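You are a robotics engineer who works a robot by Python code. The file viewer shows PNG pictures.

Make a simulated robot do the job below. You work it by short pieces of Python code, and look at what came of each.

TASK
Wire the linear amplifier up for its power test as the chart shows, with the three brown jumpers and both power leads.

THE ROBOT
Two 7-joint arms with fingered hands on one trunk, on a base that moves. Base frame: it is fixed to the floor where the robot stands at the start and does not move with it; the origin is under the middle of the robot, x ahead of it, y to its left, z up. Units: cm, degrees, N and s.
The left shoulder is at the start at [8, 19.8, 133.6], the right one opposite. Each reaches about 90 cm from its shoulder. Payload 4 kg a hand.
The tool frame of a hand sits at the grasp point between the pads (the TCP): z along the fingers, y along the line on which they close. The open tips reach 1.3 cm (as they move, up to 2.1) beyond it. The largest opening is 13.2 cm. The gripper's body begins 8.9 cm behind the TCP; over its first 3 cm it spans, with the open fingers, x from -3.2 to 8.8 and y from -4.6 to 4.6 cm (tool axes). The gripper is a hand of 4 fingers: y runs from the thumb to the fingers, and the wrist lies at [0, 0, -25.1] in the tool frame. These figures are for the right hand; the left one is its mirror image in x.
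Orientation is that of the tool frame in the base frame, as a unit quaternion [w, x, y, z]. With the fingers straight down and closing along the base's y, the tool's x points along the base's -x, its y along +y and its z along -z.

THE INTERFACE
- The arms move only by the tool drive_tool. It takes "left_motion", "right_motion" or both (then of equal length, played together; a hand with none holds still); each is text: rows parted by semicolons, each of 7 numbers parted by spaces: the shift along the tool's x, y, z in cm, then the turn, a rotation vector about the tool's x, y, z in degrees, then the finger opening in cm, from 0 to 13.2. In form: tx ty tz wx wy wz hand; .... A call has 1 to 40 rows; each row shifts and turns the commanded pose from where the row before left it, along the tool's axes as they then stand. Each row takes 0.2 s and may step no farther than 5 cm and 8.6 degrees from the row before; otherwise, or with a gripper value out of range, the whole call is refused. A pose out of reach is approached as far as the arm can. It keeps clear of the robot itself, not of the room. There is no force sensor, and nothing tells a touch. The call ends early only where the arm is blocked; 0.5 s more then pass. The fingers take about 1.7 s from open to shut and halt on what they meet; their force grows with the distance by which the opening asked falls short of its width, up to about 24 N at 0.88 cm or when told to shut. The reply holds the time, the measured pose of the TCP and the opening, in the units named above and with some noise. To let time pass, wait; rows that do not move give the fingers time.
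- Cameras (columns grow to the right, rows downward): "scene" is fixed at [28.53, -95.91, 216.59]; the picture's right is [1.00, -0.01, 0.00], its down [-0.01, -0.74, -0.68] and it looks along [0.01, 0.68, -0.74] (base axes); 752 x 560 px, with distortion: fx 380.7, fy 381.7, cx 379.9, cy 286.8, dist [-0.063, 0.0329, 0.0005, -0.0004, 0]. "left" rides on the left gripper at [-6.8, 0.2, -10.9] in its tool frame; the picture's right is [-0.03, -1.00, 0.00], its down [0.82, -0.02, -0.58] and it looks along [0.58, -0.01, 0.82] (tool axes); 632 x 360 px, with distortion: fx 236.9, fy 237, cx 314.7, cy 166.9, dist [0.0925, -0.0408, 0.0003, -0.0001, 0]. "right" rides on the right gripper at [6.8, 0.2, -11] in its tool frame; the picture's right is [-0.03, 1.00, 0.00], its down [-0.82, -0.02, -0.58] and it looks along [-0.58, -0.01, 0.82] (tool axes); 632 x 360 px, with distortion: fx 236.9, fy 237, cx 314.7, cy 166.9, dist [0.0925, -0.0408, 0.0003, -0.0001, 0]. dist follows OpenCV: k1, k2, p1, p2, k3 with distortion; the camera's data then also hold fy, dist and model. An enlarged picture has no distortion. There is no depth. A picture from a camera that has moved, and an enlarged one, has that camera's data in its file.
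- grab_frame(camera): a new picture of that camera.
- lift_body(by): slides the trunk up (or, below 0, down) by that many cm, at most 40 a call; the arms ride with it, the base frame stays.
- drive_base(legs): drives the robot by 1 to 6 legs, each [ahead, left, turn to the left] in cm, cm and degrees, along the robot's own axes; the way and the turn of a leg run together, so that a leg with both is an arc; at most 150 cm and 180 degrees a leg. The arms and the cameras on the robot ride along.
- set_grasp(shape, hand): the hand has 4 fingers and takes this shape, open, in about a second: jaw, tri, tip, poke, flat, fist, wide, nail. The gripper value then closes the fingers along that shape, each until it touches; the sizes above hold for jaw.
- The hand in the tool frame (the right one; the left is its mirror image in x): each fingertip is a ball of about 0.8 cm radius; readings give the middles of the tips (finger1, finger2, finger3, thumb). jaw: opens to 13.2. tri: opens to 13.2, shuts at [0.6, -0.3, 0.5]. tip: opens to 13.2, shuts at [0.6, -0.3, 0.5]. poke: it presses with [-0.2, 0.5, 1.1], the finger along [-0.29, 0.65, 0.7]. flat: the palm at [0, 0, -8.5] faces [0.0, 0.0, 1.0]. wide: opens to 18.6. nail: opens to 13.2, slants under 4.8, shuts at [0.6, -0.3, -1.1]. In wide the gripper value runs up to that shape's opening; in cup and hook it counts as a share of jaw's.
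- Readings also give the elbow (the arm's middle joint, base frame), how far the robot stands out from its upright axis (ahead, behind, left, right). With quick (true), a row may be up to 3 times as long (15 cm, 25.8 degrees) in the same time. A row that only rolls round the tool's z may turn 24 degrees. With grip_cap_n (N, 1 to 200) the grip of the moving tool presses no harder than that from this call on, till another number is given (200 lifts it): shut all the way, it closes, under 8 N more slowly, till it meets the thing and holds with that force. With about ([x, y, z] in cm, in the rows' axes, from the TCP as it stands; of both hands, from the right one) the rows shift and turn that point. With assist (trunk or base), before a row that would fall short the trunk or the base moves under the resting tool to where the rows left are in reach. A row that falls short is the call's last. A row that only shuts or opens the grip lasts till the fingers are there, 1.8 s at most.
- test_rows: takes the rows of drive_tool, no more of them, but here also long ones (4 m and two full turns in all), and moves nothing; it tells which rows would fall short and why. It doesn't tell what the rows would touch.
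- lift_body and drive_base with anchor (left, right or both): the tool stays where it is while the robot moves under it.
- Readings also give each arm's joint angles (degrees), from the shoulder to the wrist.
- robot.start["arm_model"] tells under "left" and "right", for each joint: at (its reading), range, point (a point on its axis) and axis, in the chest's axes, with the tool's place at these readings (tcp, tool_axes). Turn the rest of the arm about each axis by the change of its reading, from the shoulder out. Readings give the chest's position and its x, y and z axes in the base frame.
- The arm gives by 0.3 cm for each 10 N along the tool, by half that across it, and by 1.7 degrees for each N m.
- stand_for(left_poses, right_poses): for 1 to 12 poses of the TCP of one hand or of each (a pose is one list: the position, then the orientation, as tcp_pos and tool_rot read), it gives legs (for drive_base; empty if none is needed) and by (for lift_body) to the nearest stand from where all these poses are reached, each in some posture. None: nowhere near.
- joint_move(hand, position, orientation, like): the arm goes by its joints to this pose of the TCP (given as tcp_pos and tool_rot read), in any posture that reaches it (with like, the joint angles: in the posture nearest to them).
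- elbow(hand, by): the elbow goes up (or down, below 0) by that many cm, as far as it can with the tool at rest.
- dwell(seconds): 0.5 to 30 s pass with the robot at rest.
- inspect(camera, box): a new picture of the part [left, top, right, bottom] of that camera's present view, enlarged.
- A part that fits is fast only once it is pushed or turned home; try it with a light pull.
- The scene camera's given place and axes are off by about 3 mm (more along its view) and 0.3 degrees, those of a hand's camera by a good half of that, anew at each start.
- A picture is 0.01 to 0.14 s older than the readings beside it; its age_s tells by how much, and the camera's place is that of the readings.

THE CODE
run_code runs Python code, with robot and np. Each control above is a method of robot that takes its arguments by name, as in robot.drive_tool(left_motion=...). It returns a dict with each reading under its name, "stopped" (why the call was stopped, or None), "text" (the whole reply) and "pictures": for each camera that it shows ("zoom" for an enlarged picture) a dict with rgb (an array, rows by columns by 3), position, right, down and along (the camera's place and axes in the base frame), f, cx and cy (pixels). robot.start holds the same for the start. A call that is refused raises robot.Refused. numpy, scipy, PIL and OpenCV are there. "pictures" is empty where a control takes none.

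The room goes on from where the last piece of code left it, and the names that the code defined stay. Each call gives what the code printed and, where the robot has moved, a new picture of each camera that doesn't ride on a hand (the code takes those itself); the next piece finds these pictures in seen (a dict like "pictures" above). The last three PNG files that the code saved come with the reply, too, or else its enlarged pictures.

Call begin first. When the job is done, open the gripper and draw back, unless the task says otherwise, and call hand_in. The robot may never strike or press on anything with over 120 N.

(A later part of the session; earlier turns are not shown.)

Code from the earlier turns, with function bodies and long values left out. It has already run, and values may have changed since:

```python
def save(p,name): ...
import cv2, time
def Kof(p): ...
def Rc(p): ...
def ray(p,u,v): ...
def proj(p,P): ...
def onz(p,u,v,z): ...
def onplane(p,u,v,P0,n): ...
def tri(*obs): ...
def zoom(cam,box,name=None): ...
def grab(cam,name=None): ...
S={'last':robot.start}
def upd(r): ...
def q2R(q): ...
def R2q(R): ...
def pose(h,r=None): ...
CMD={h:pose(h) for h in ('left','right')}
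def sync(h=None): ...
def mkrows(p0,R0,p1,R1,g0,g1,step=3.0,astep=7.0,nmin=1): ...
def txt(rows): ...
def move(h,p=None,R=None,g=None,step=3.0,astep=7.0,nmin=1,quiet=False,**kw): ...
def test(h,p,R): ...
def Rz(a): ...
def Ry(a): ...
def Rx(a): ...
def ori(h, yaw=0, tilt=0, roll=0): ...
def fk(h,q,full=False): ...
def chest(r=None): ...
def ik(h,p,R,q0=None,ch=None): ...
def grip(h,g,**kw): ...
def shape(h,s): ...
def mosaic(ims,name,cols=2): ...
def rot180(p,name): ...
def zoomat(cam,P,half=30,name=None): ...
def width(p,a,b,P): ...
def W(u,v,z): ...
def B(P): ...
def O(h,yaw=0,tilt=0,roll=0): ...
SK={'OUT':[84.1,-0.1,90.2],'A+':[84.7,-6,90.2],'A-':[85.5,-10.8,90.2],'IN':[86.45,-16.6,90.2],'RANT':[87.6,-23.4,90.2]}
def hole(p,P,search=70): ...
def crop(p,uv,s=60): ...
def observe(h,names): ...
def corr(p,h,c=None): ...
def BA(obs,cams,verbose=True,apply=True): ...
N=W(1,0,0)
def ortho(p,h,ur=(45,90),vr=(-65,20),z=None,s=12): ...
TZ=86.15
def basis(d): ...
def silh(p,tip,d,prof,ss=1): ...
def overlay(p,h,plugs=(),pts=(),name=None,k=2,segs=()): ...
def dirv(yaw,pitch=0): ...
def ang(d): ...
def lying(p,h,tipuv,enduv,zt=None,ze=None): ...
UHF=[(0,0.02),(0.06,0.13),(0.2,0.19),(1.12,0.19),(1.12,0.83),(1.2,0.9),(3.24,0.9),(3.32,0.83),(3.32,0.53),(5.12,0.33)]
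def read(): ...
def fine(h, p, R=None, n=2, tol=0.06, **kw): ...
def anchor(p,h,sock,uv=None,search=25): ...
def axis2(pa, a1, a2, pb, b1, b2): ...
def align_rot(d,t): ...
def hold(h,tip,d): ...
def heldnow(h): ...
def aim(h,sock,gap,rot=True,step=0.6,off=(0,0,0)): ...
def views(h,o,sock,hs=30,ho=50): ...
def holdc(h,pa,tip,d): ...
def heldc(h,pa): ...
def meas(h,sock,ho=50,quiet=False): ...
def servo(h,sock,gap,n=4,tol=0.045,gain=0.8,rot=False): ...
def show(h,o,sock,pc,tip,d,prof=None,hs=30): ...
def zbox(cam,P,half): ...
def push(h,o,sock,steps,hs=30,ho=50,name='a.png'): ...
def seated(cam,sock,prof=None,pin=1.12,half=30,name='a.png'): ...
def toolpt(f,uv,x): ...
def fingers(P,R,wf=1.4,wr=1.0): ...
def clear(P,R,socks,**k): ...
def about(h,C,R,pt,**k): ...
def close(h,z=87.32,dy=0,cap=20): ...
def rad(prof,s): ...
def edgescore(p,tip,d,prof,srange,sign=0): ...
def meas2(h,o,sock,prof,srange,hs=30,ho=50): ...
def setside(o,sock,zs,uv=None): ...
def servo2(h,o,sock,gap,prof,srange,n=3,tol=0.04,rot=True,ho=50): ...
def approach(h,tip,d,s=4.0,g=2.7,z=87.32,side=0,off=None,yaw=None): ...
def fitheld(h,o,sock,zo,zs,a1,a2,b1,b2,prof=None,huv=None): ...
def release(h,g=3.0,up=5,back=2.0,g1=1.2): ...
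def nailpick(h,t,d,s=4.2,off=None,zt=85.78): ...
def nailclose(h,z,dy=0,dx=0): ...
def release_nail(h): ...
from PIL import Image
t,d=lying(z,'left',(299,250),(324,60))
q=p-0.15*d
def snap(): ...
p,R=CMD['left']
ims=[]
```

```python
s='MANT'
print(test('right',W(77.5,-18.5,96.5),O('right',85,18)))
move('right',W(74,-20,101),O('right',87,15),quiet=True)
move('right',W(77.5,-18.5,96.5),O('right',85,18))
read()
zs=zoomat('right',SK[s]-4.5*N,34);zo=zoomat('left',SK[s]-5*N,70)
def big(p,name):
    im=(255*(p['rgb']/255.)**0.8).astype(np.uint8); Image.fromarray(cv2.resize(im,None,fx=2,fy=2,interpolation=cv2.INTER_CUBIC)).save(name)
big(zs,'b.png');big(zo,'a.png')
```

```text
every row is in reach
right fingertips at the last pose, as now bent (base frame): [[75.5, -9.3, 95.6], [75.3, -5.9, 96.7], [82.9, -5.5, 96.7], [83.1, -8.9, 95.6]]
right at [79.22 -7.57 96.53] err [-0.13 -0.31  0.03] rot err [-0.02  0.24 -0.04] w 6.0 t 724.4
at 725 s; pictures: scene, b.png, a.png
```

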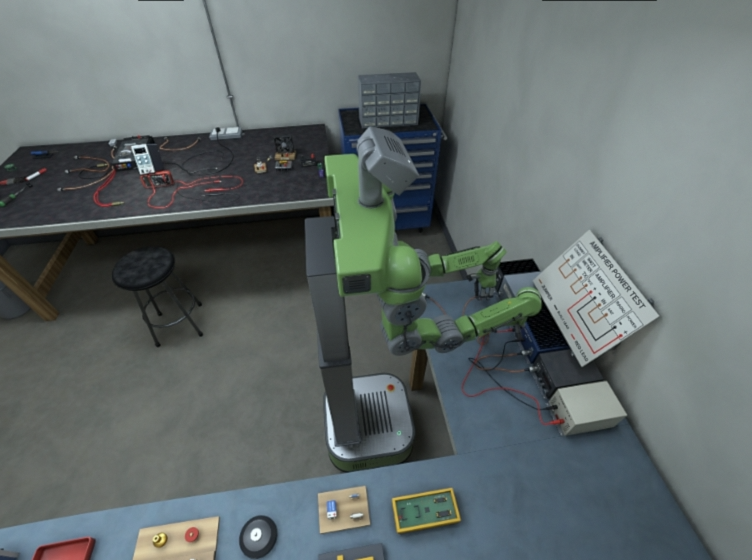

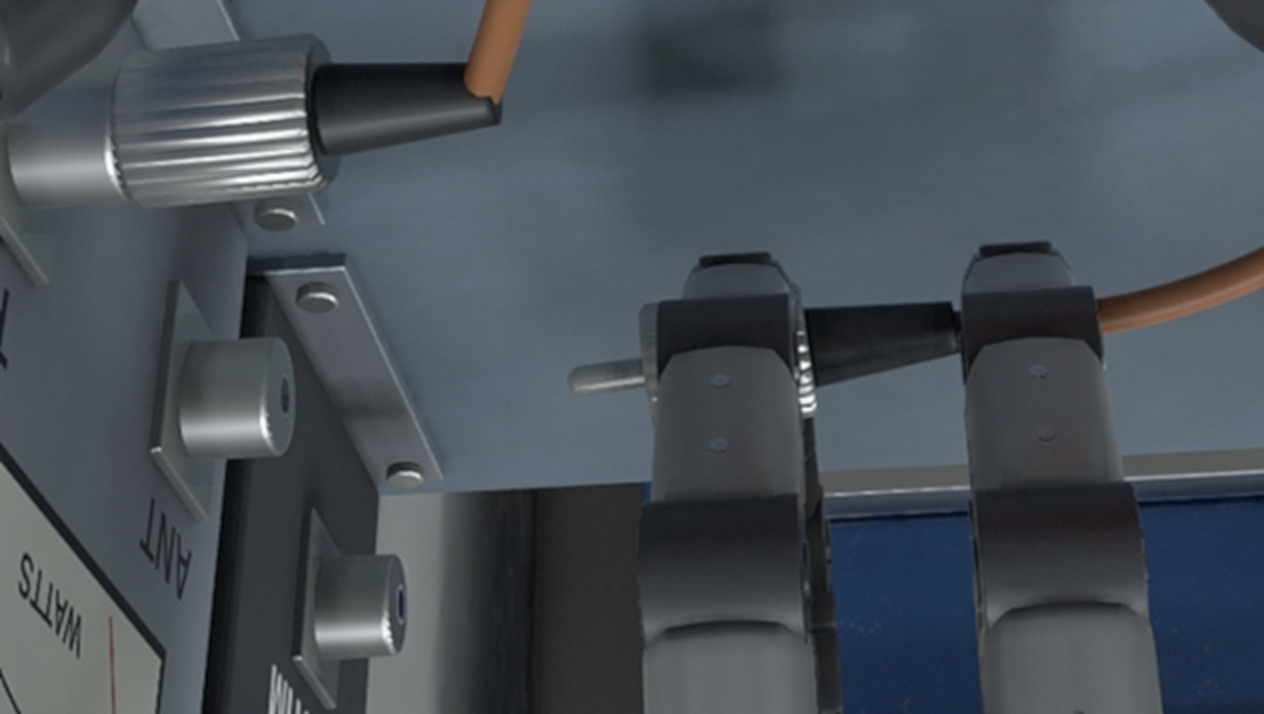

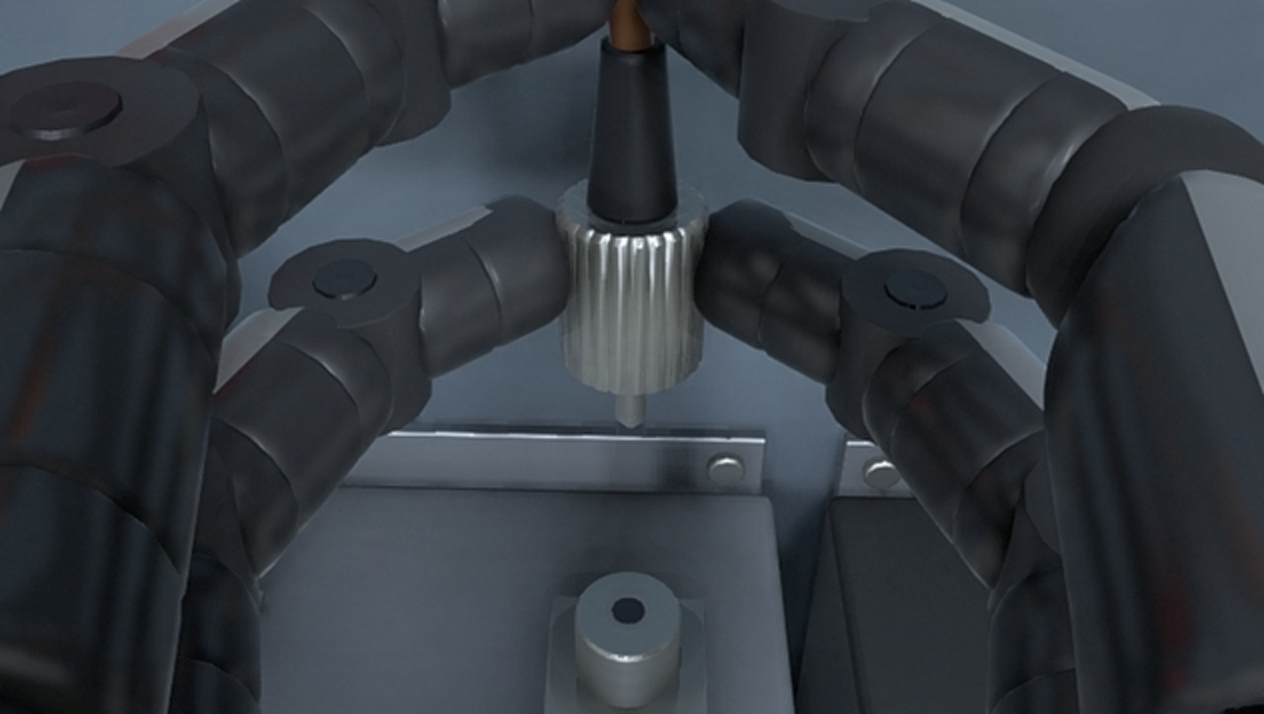

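```python
hf=lambda x,y:((x+0.5)/2-0.5,(y+0.5)/2-0.5)
fitheld('left','right',s,zo,zs,hf(630,426),hf(633,44),hf(568,381),hf(955,327),UHF,huv=hf(284,395))
```

```text
left hole [313.6 304.9] score 4.0 shift [0.02 0.04 0.03]
right hole [141.8 197.2] score 99 shift [-0.25  0.06 -0.01]
rel [-3.91 -0.04  0.05] (np.float64(0.7), np.float64(4.6))
in tool [3.98 0.16 0.36]
at 725 s; pictures: a.png, b.png
```

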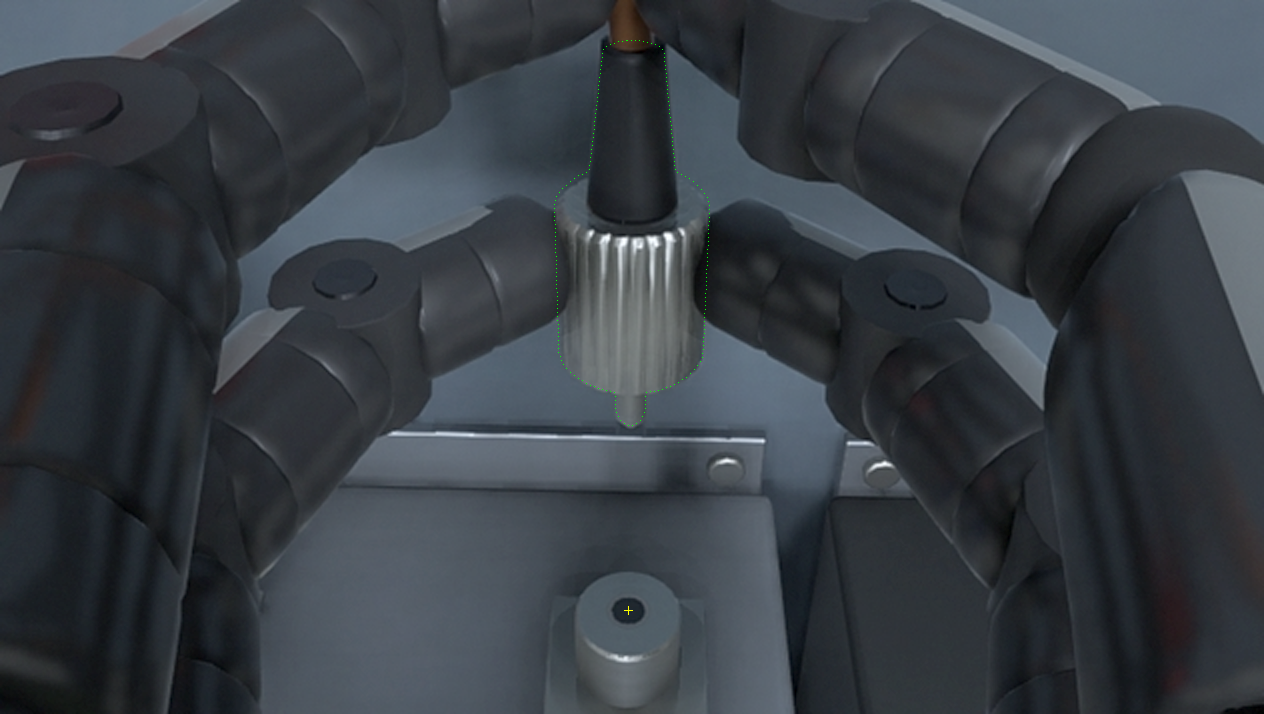

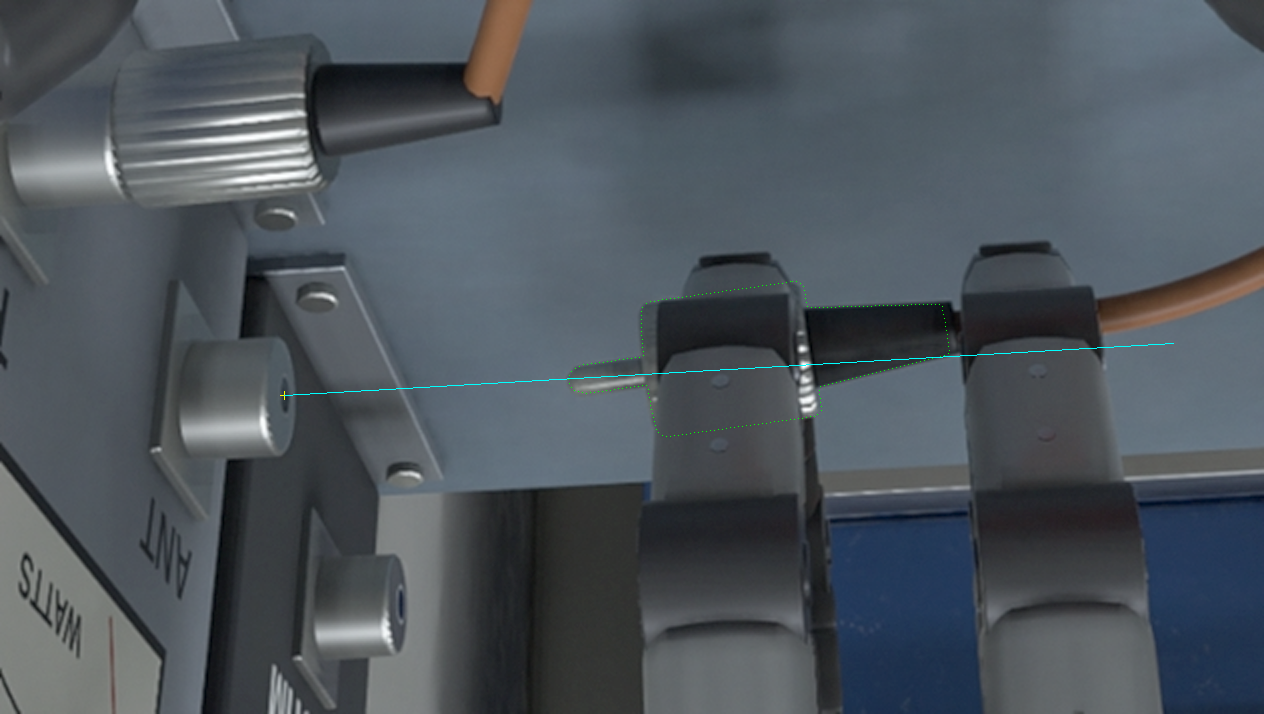

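```python
servo2('left','right',s,1.5,UHF,(3.6,4.2),n=1)
servo2('left','right',s,0.45,UHF,(3.6,4.2),n=3,rot=False)
```

```text
rel [-3.99 -0.07  0.07] (np.float64(0.7), np.float64(4.6)) along -0.07 edge 12.4
rel [-1.29 -0.03 -0.06] (np.float64(0.2), np.float64(0.4)) along 0.0 edge 13.7
rel [-1.29 -0.03 -0.06] (np.float64(0.2), np.float64(0.4)) along 0.0 edge 14.0
rel [-0.52 -0.03 -0.01] (np.float64(0.2), np.float64(0.4)) along 0.13 edge 13.6
at 728 s; pictures: scene, a.png, b.png
```

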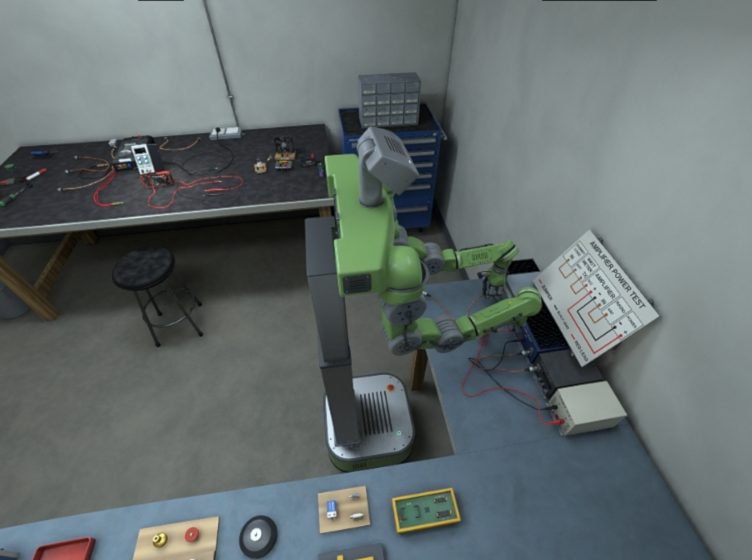

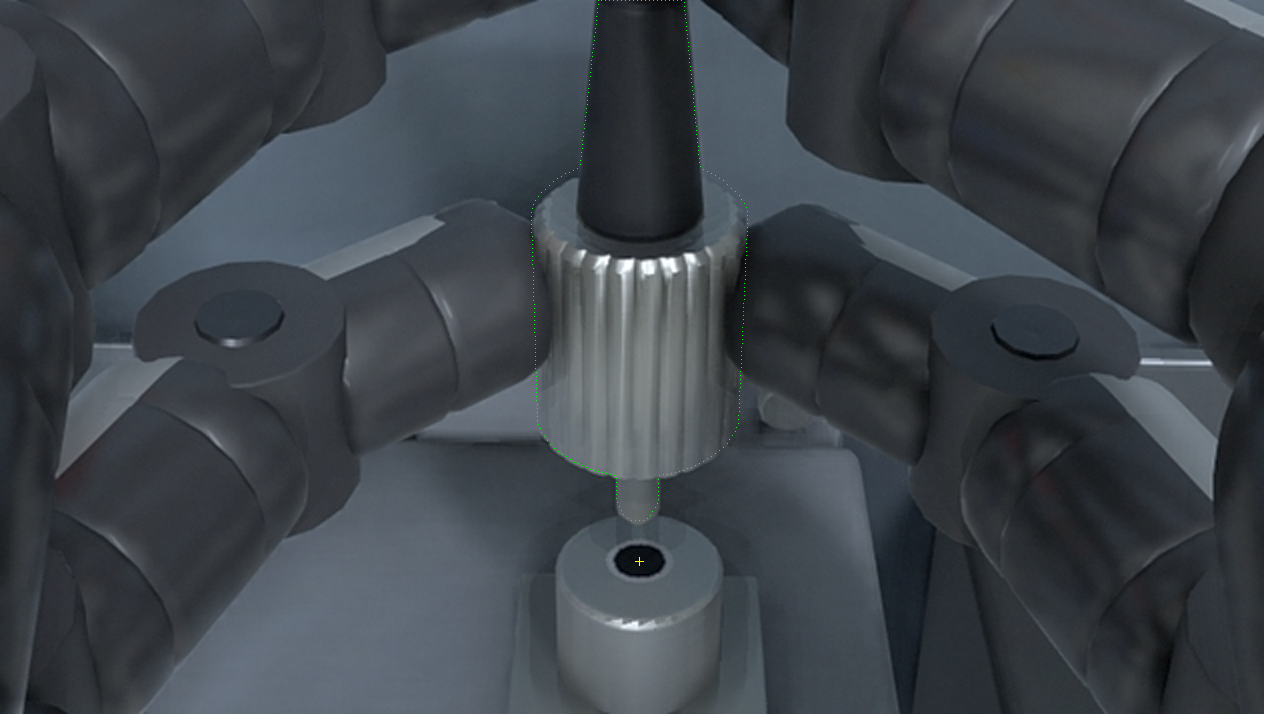

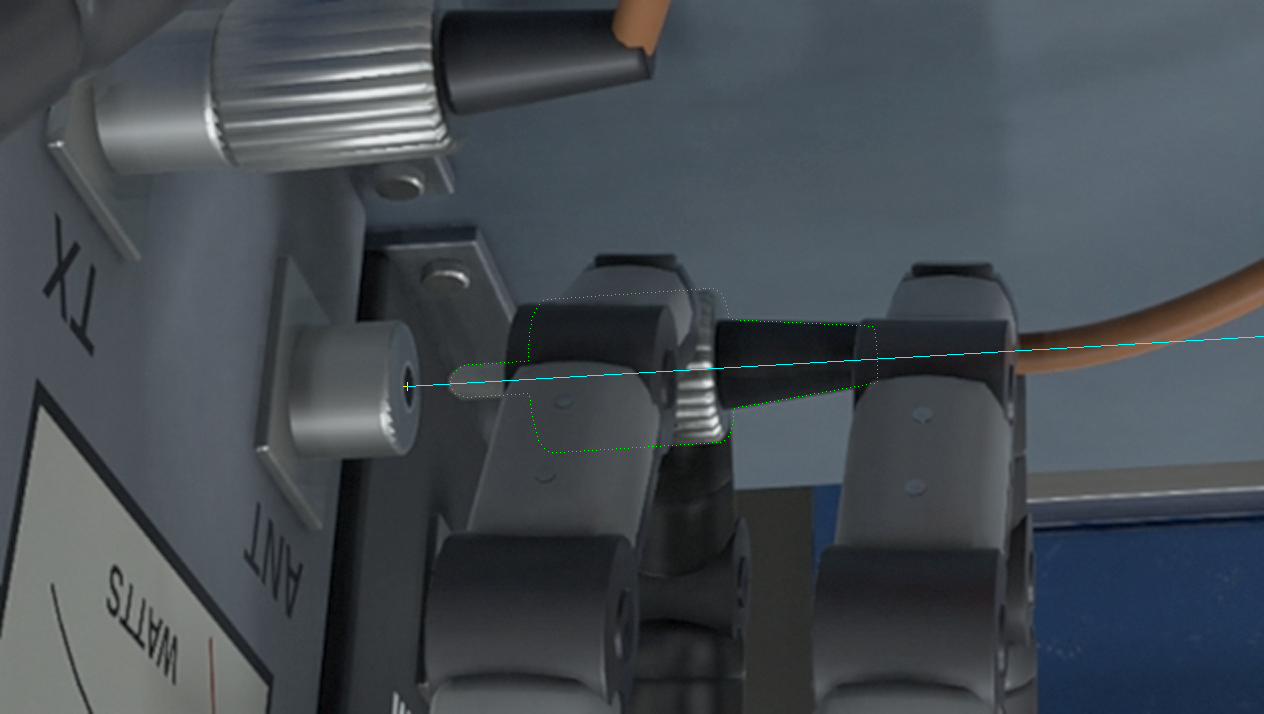

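```python
move('left',CMD['left'][0]+W(0,0.03,0),quiet=True)
push('left','right',s,[0.6,0.4,0.4])
```

```text
0.6 cmd-meas [ 0.12 -0.19  0.12] tcp [-3.95  0.37  0.68] [[-1.74, 1.03, 0.62], [1.8, 1.48, 0.48], [1.75, -1.31, 0.48], [-1.8, -0.75, 0.6]]
0.4 cmd-meas [ 0.22 -0.07  0.09] tcp [-3.65  0.25  0.71] [[-1.74, 1.03, 0.62], [1.8, 1.48, 0.48], [1.75, -1.31, 0.48], [-1.8, -0.75, 0.6]]
0.4 cmd-meas [ 0.37 -0.07  0.19] tcp [-3.41  0.25  0.61] [[-1.74, 1.03, 0.62], [1.8, 1.48, 0.48], [1.75, -1.31, 0.48], [-1.8, -0.75, 0.6]]
at 733 s; pictures: scene, a.png
```

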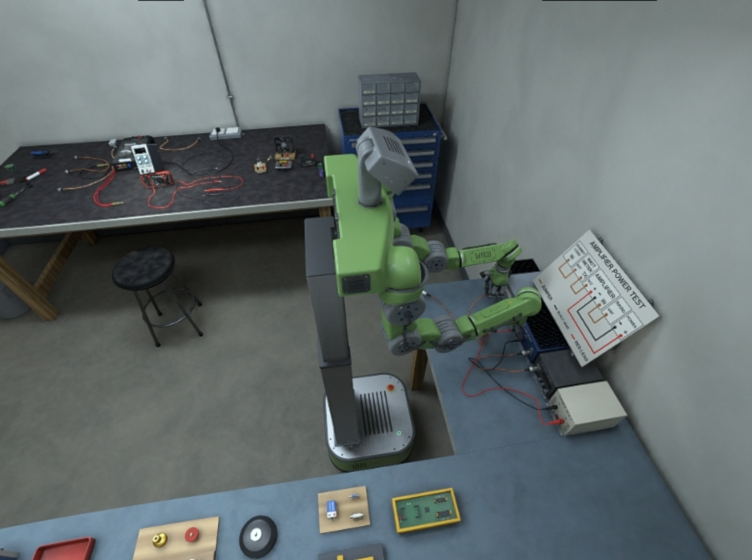

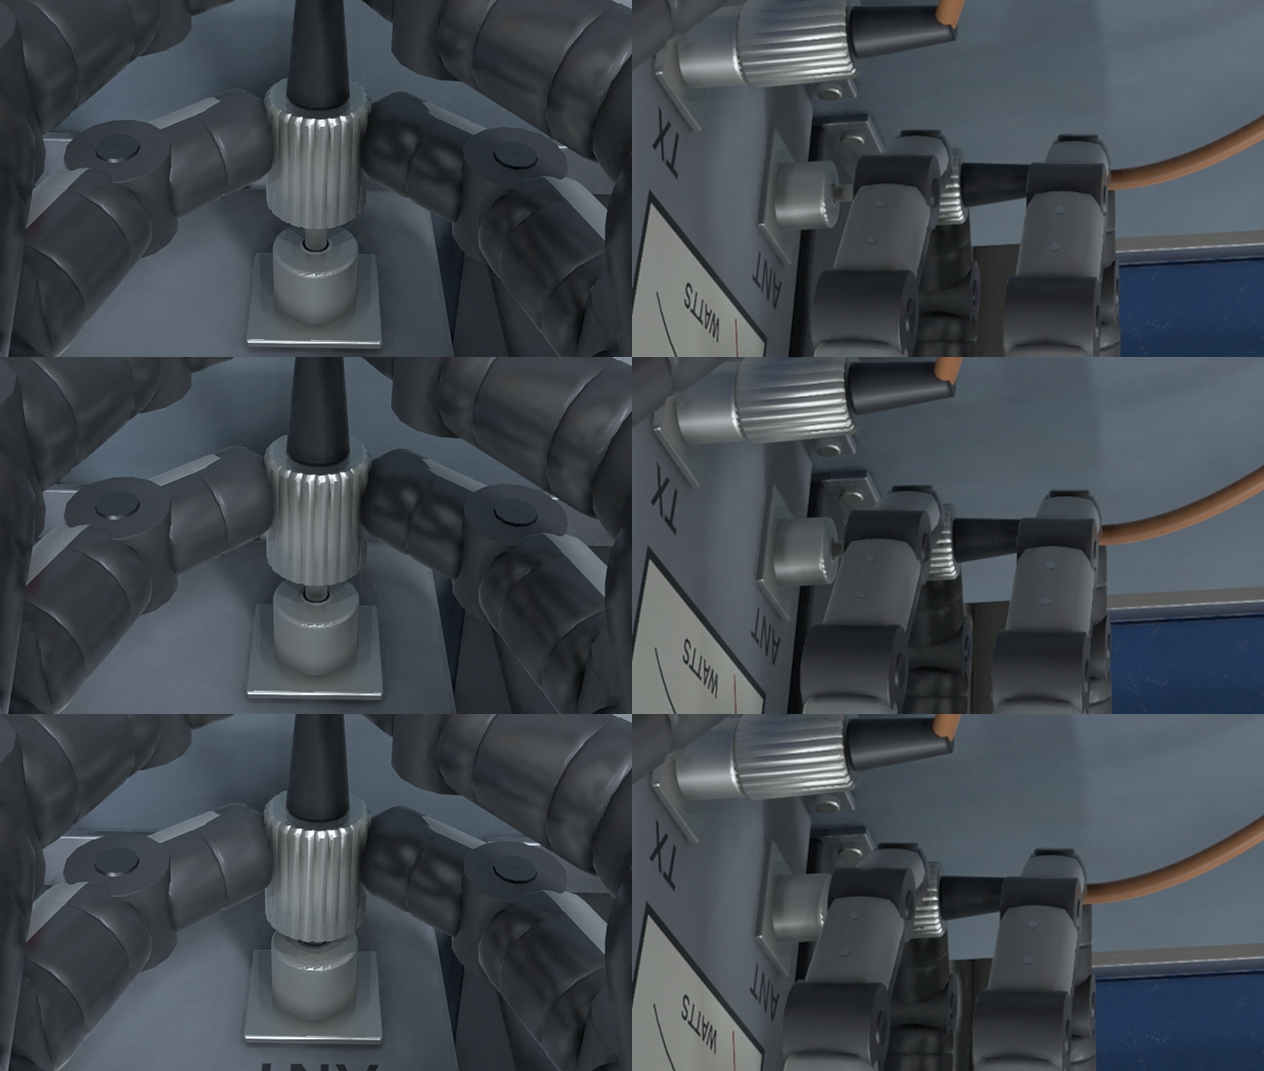

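```python
push('left','right',s,[0.5,0.3,-0.9])
```

```text
0.5 cmd-meas [ 0.34 -0.2   0.18] tcp [-2.87  0.38  0.62] [[-1.74, 1.03, 0.62], [1.8, 1.48, 0.48], [1.75, -1.31, 0.48], [-1.8, -0.75, 0.6]]
0.3 cmd-meas [ 0.65 -0.16  0.23] tcp [-2.88  0.34  0.57] [[-1.74, 1.03, 0.62], [1.8, 1.48, 0.48], [1.75, -1.31, 0.48], [-1.8, -0.75, 0.6]]
-0.9 cmd-meas [-0.15 -0.17  0.19] tcp [-2.98  0.35  0.61] [[-1.74, 1.03, 0.62], [1.8, 1.48, 0.48], [1.75, -1.31, 0.48], [-1.89, -0.68, 0.63]]
at 738 s; pictures: scene, a.png
```

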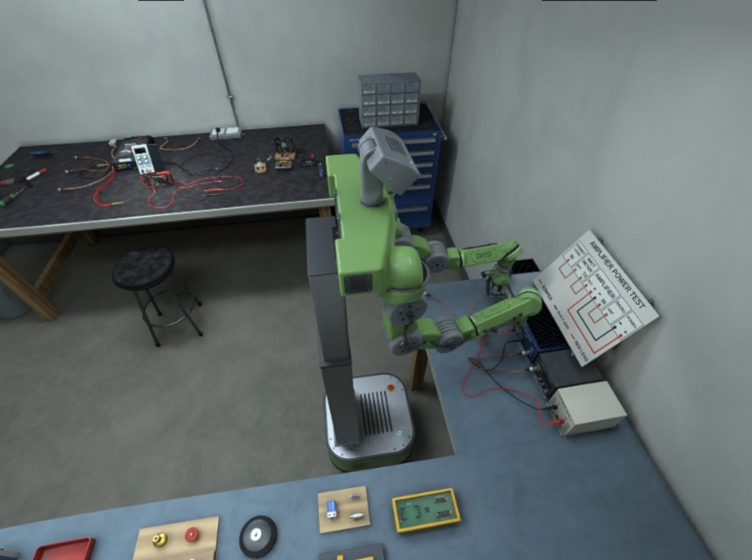

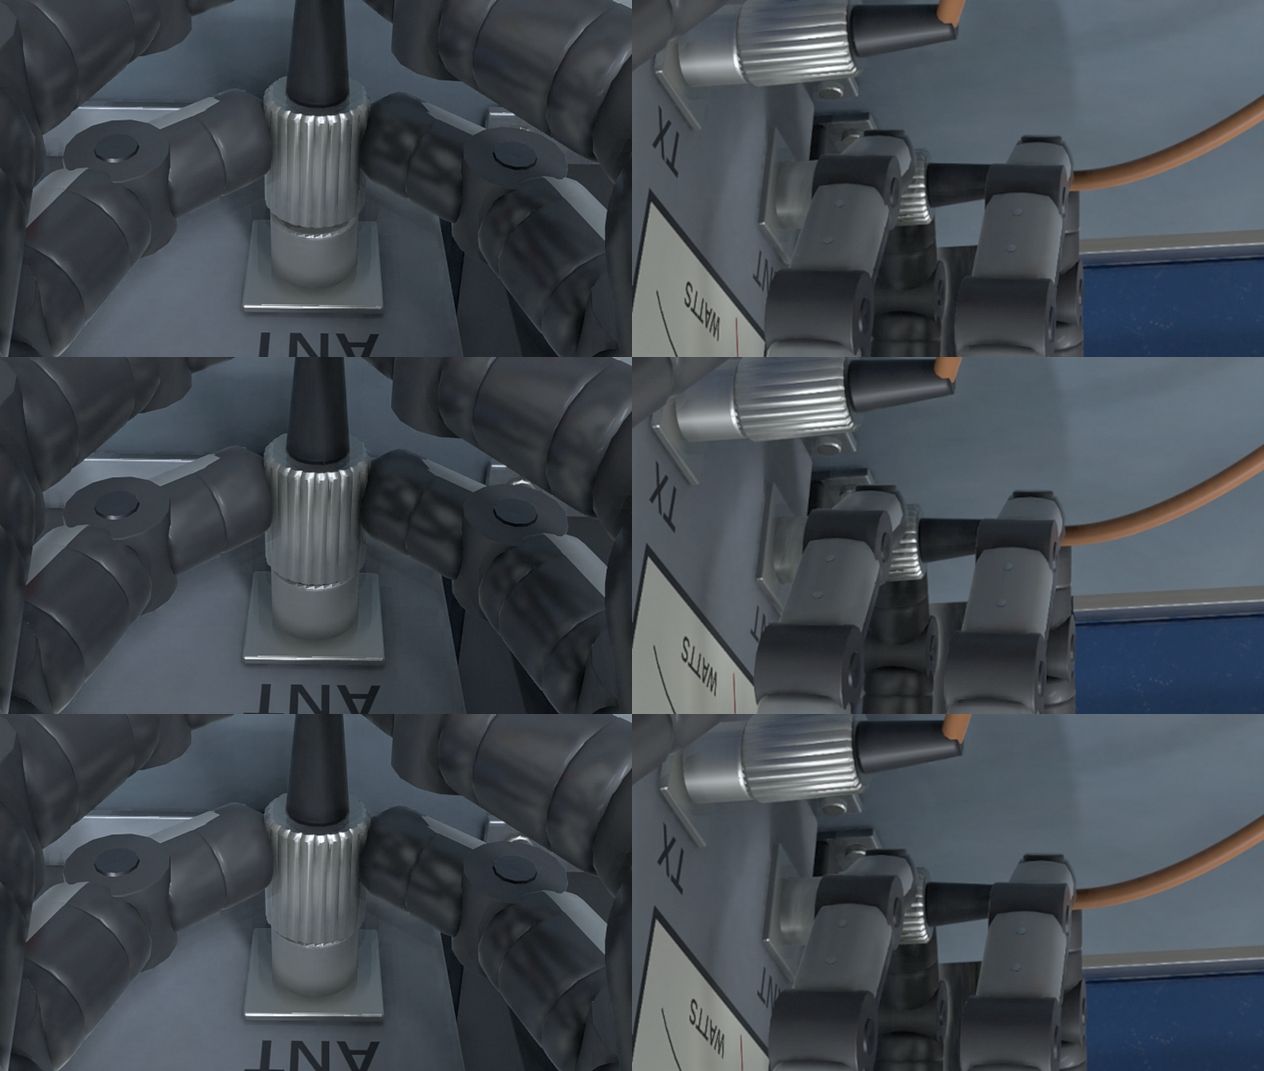

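```python
move('left',CMD['left'][0]+0.3*N,step=0.15,quiet=True); release('left',g=2.8); seated('right','MANT',name='b.png')
move('right',W(74,-20,101),O('right',87,15),quiet=True)
move('right',W(62,-18,102),O('right',100,10),quiet=True)
move('left',W(72,4,100),O('left',20,0),g=4.5,quiet=True)
move('left',W(57,6,98),O('left',140,0),quiet=True)
r=move('left',W(54.3,8.2,93),O('left',142,0)); print(r['left_joint angles'])
grab('right','r.png')
z=zoomat('left',W(52.5,9.3,TZ+0.9),55,'z.png')
```

```text
left width 1.4 tips [[-1.77, 1.47, 0.49], [1.86, 1.61, 0.51], [1.81, -1.5, 0.56], [-1.85, -1.39, 0.48]]
left width 2.91 tips [[-1.75, 2.16, 0.51], [1.81, 2.2, 0.46], [1.88, -2.19, 0.41], [-1.82, -2.16, 0.45]]
left at [52.17 15.75 92.95] err [-0.41 -0.11 -0.05] rot err [-0.28 -0.16  0.25] w 4.47 t 752.9
[7.8, -26.2, 19.0, 119.7, 120.8, 147.1, 165.2]
at 753 s; pictures: scene, b.png, r.png, z.png
```

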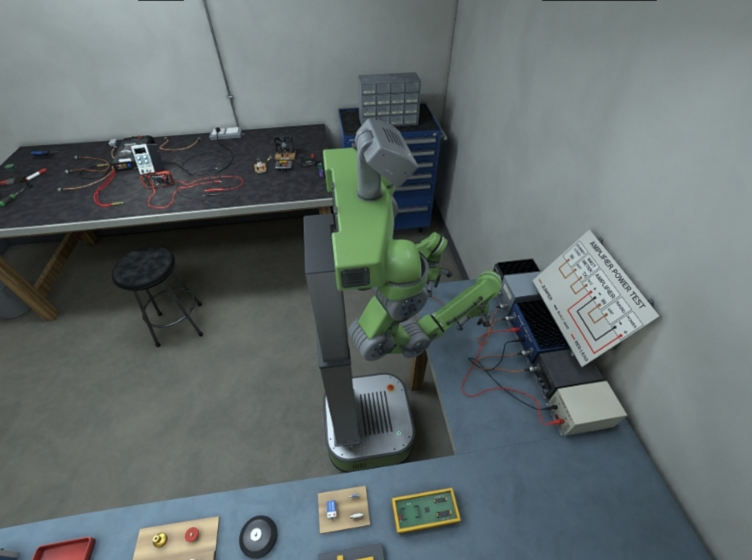

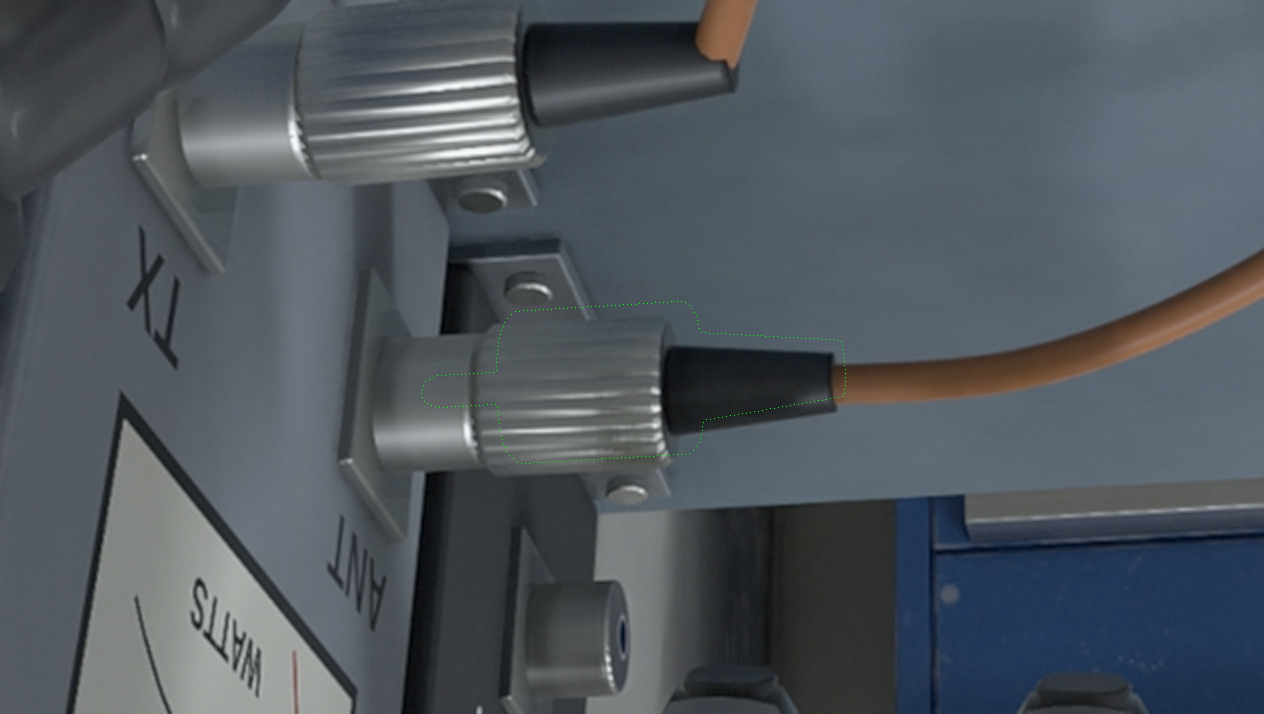

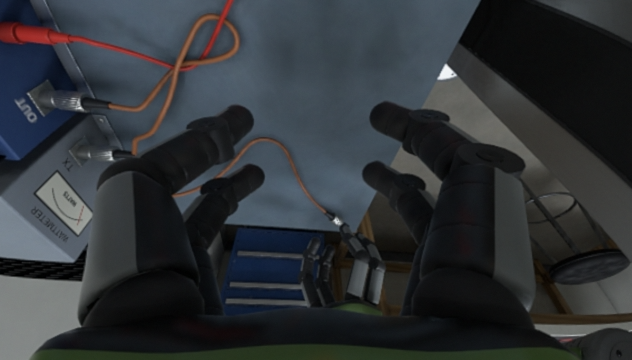

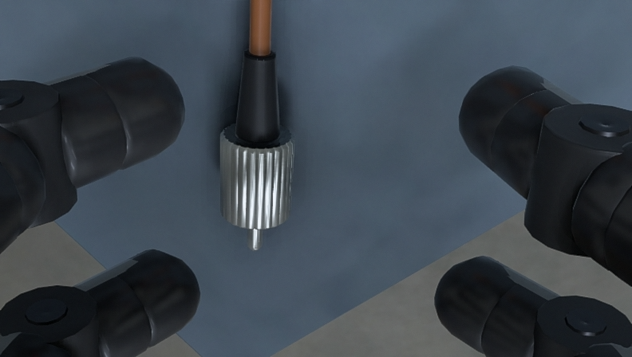

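```python
t,d=lying(z,'left',(255.5,248.5),(260,56))
overlay(z,'left',[(t,d,UHF)],[],'a.png')
P=approach('left',t,d,s=3.95,g=2.7,z=88.3,off=np.array([-0.3,-0.05,0]))
print(pose('left')[0], CMD['left'][0], t-3.95*d, S['last']['left_joint angles'])
z2=zoomat('left',t-2.3*d,80,'z.png')
```

```text
tip [51.83 11.75 87.07] len 5.09 yaw,pitch (np.float64(139.6), np.float64(0.0))
left width 2.6 tips [[-1.91, 2.14, 0.48], [1.74, 2.14, 0.45], [1.8, -2.07, 0.45], [-1.77, -2.08, 0.49]]
left at [53.14 17.01 88.07] err [-0.12  0.04 -0.23] rot err [-0.28 -0.16  0.04] w 2.63 t 757.1
[[-1.91, 2.14, 0.48], [1.74, 2.14, 0.45], [1.8, -2.07, 0.45], [-1.82, -2.2, 0.51]]
[53.13 17.01 88.1 ] [53.26 16.97 88.3 ] [52.96 16.92 87.07] [10.1, -20.7, 10.4, 117.5, 128.8, 136.5, 168.2]
at 758 s; pictures: scene, a.png, z.png
```

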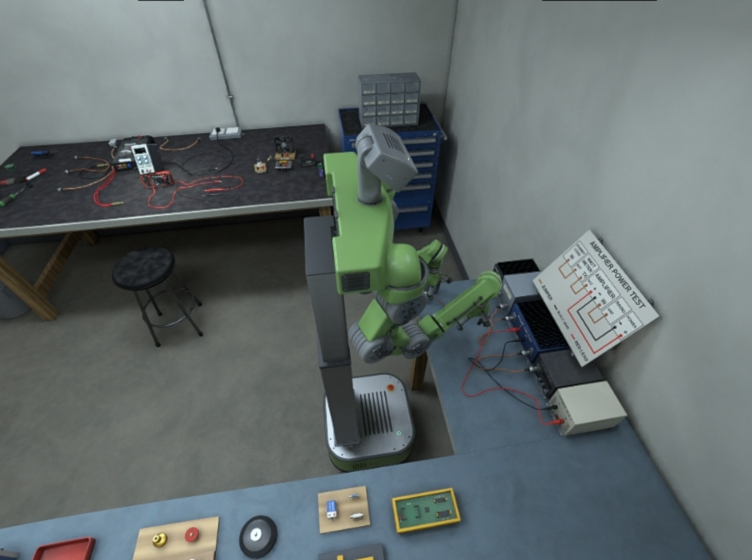

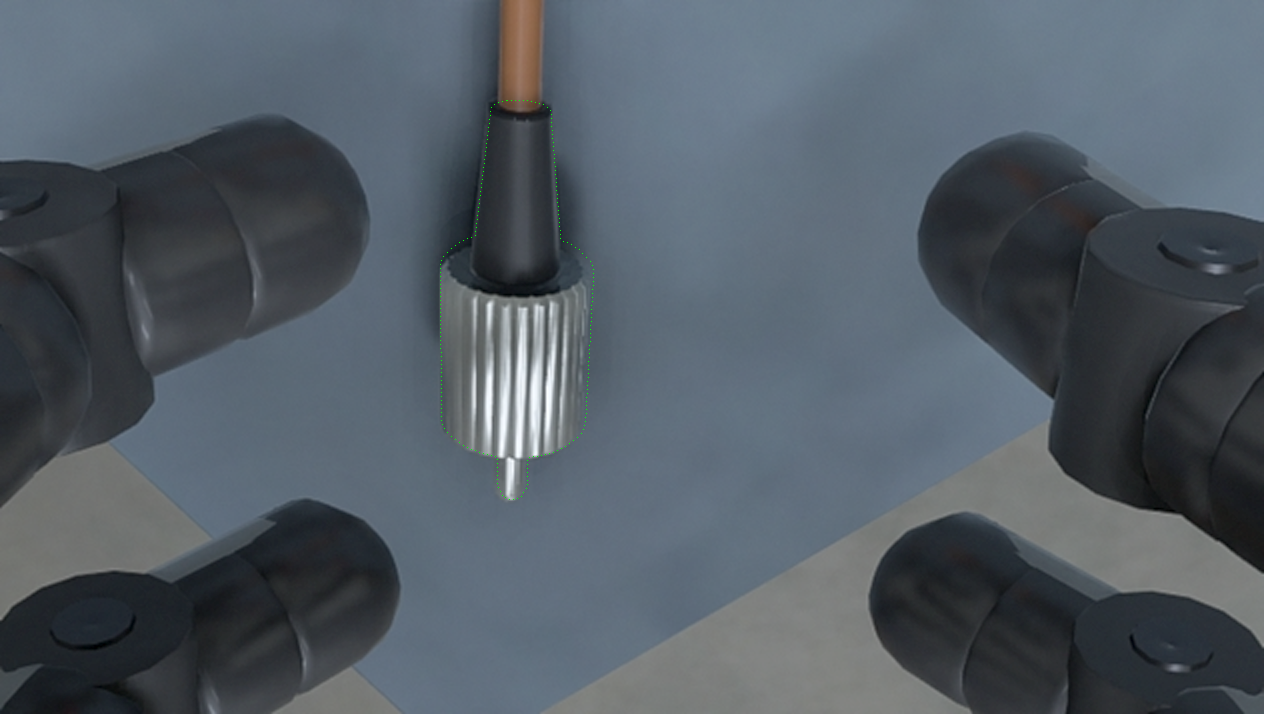

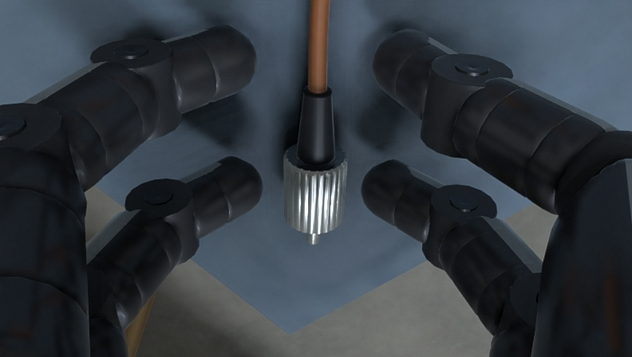

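```python
p,R=CMD['left']; q=p+np.array([-0.15,-0.07,0]); q[2]=87.68
move('left',q,step=0.2); 
grip('left',0,grip_cap_n=7);grip('left',0,grip_cap_n=20);read()
print(pose('left')[0])
z=zoomat('left',t-2.3*d,80,'z.png')
zoomat('right',W(55,10,TZ+1.5),30,'r.png')
```

```text
left at [52.91 17.06 87.45] err [-0.2   0.16 -0.23] rot err [-0.28 -0.16  0.04] w 2.63 t 758.8
left width 0.05 tips [[-1.78, 1.03, 0.69], [1.81, 1.53, 0.48], [1.76, -1.45, 0.55], [-1.77, -0.71, 0.79]]
left width 0.04 tips [[-1.8, 0.93, 0.62], [1.82, 1.43, 0.53], [1.83, -1.3, 0.41], [-1.85, -0.76, 0.6]]
[52.91 17.06 87.45]
at 763 s; pictures: scene, z.png, r.png
```

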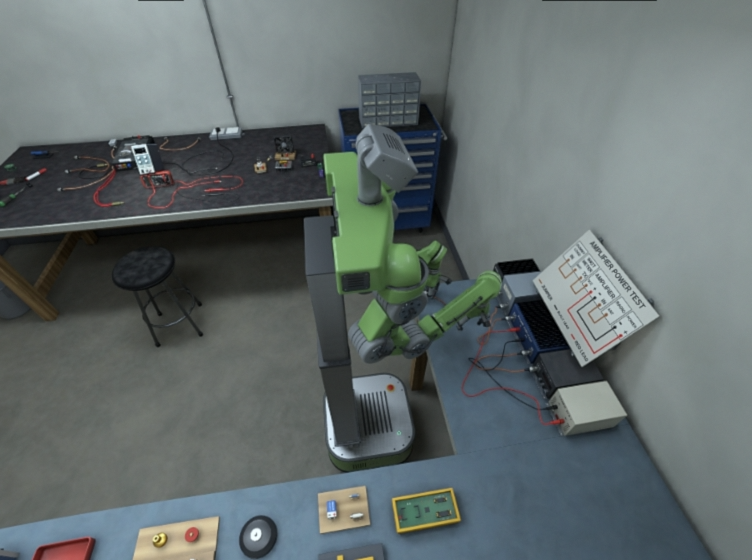

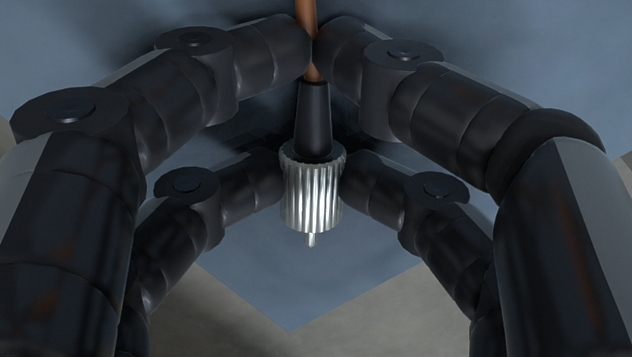

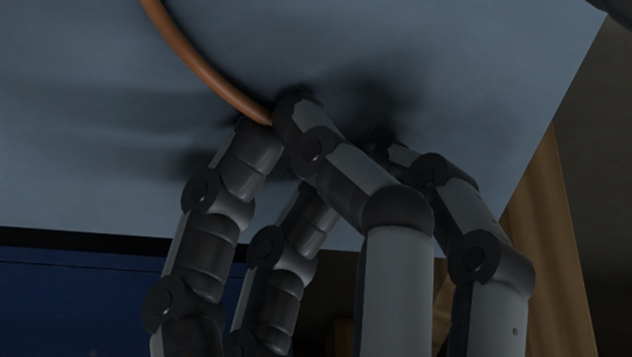

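```python
ims=[]
def snap():
    z=zoomat('right',W(64,2,TZ+1),80); ims.append((255*(z['rgb']/255.)**0.8).astype(np.uint8))
p,R=CMD['left']
move('left',p+[0,0,2.2]+W(1.0,-0.3,0),step=0.6,quiet=True)
move('left',W(58,11,90.4),O('left',100,0),step=1.2,astep=5,quiet=True); snap()
move('left',W(62,12,90.6),O('left',60,0),step=1.2,astep=5,quiet=True); snap()
move('left',W(67,12,90.6),O('left',25,0),step=1.2,astep=5,quiet=True); snap()
ims.append(grab('left')['rgb'][:357])
print(read()['left_fingertips'])
mosaic(ims,'m.png',2)
```

```text
[[-1.77, 0.83, 0.52], [1.82, 1.43, 0.53], [1.83, -1.3, 0.41], [-1.92, -0.67, 0.55]]
at 775 s; pictures: scene, m.png
```

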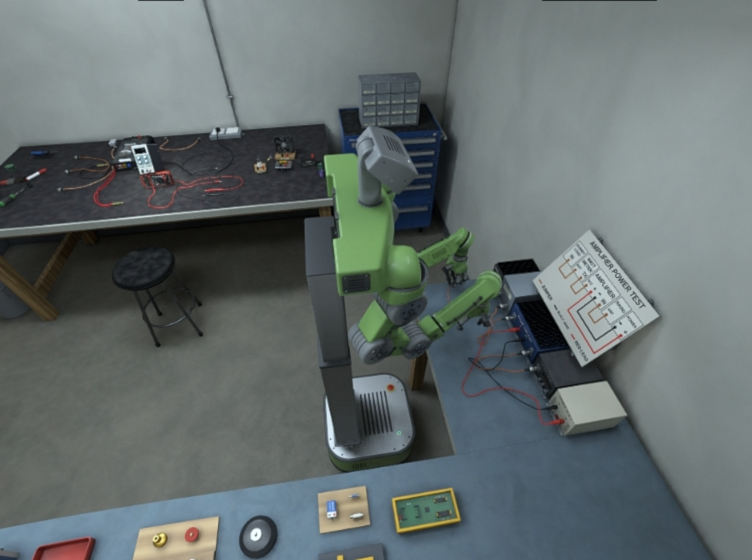

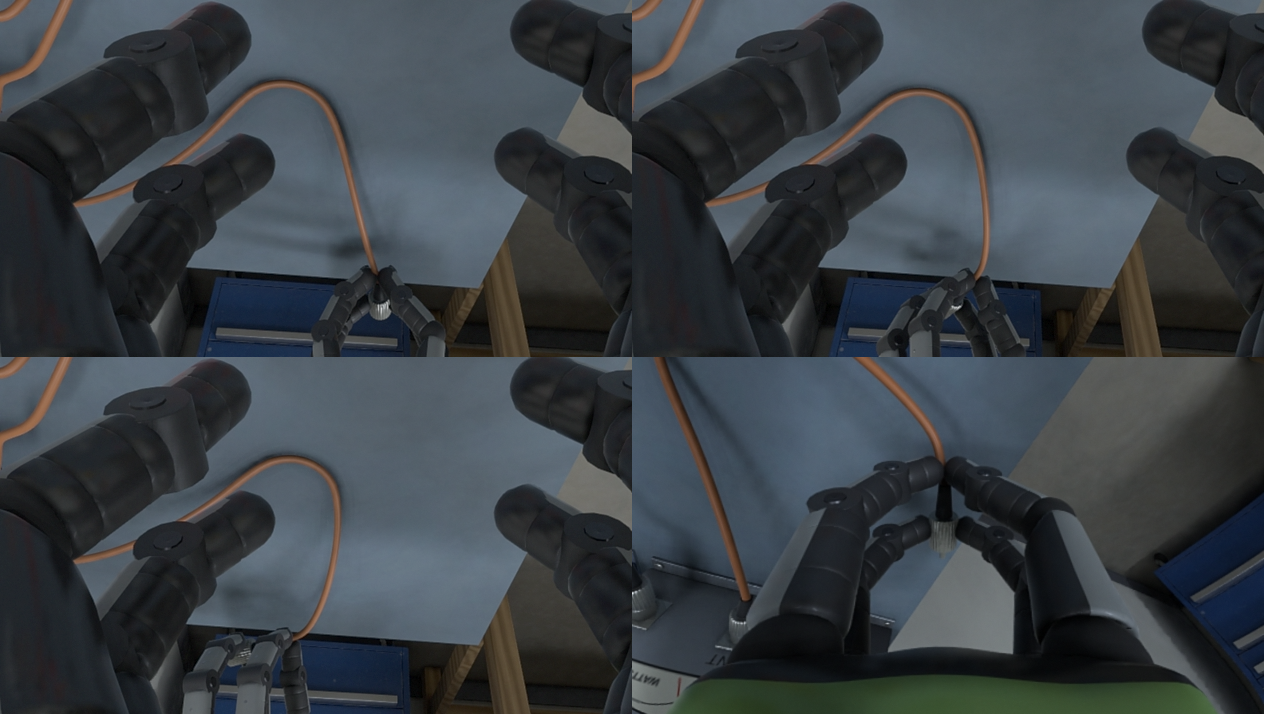

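```python
s='DUM'
z=zoomat('left',pose('left')[0]+[0,0,-0.5],70,'z.png')
move('left',W(72,11.3,90.6),O('left',8,0),step=1.0,astep=4,quiet=True)
move('left',SK[s]+W(-7.8,0,0.5),O('left',0,0),step=1.0,astep=4)
print(test('right',W(77.5,-10.5,96.5),O('right',85,18)))
move('right',W(73,-14,101),O('right',87,15),quiet=True)
move('right',W(77.5,-10.5,96.5),O('right',85,18))
print(read()['left_fingertips'])
zs=zoomat('right',SK[s]-4.5*N,34);zo=zoomat('left',SK[s]-5*N,70)
big(zs,'b.png');big(zo,'a.png')
```

```text
left at [74.45 21.61 90.34] err [-0.31  0.11 -0.14] rot err [-0.1  -0.24  0.29] w 0.02 t 781.8
every row is in reach
right fingertips at the last pose, as now bent (base frame): [[74.4, -1.4, 95.6], [74.2, 2.0, 96.7], [81.8, 2.4, 96.7], [82.0, -1.0, 95.6]]
right at [78.06  0.49 96.65] err [-0.15 -0.17  0.15] rot err [-0.1   0.01 -0.16] w 6.0 t 784.5
[[-1.77, 0.83, 0.52], [1.82, 1.43, 0.53], [1.83, -1.3, 0.41], [-1.92, -0.67, 0.55]]
at 786 s; pictures: scene, z.png, b.png, a.png
```

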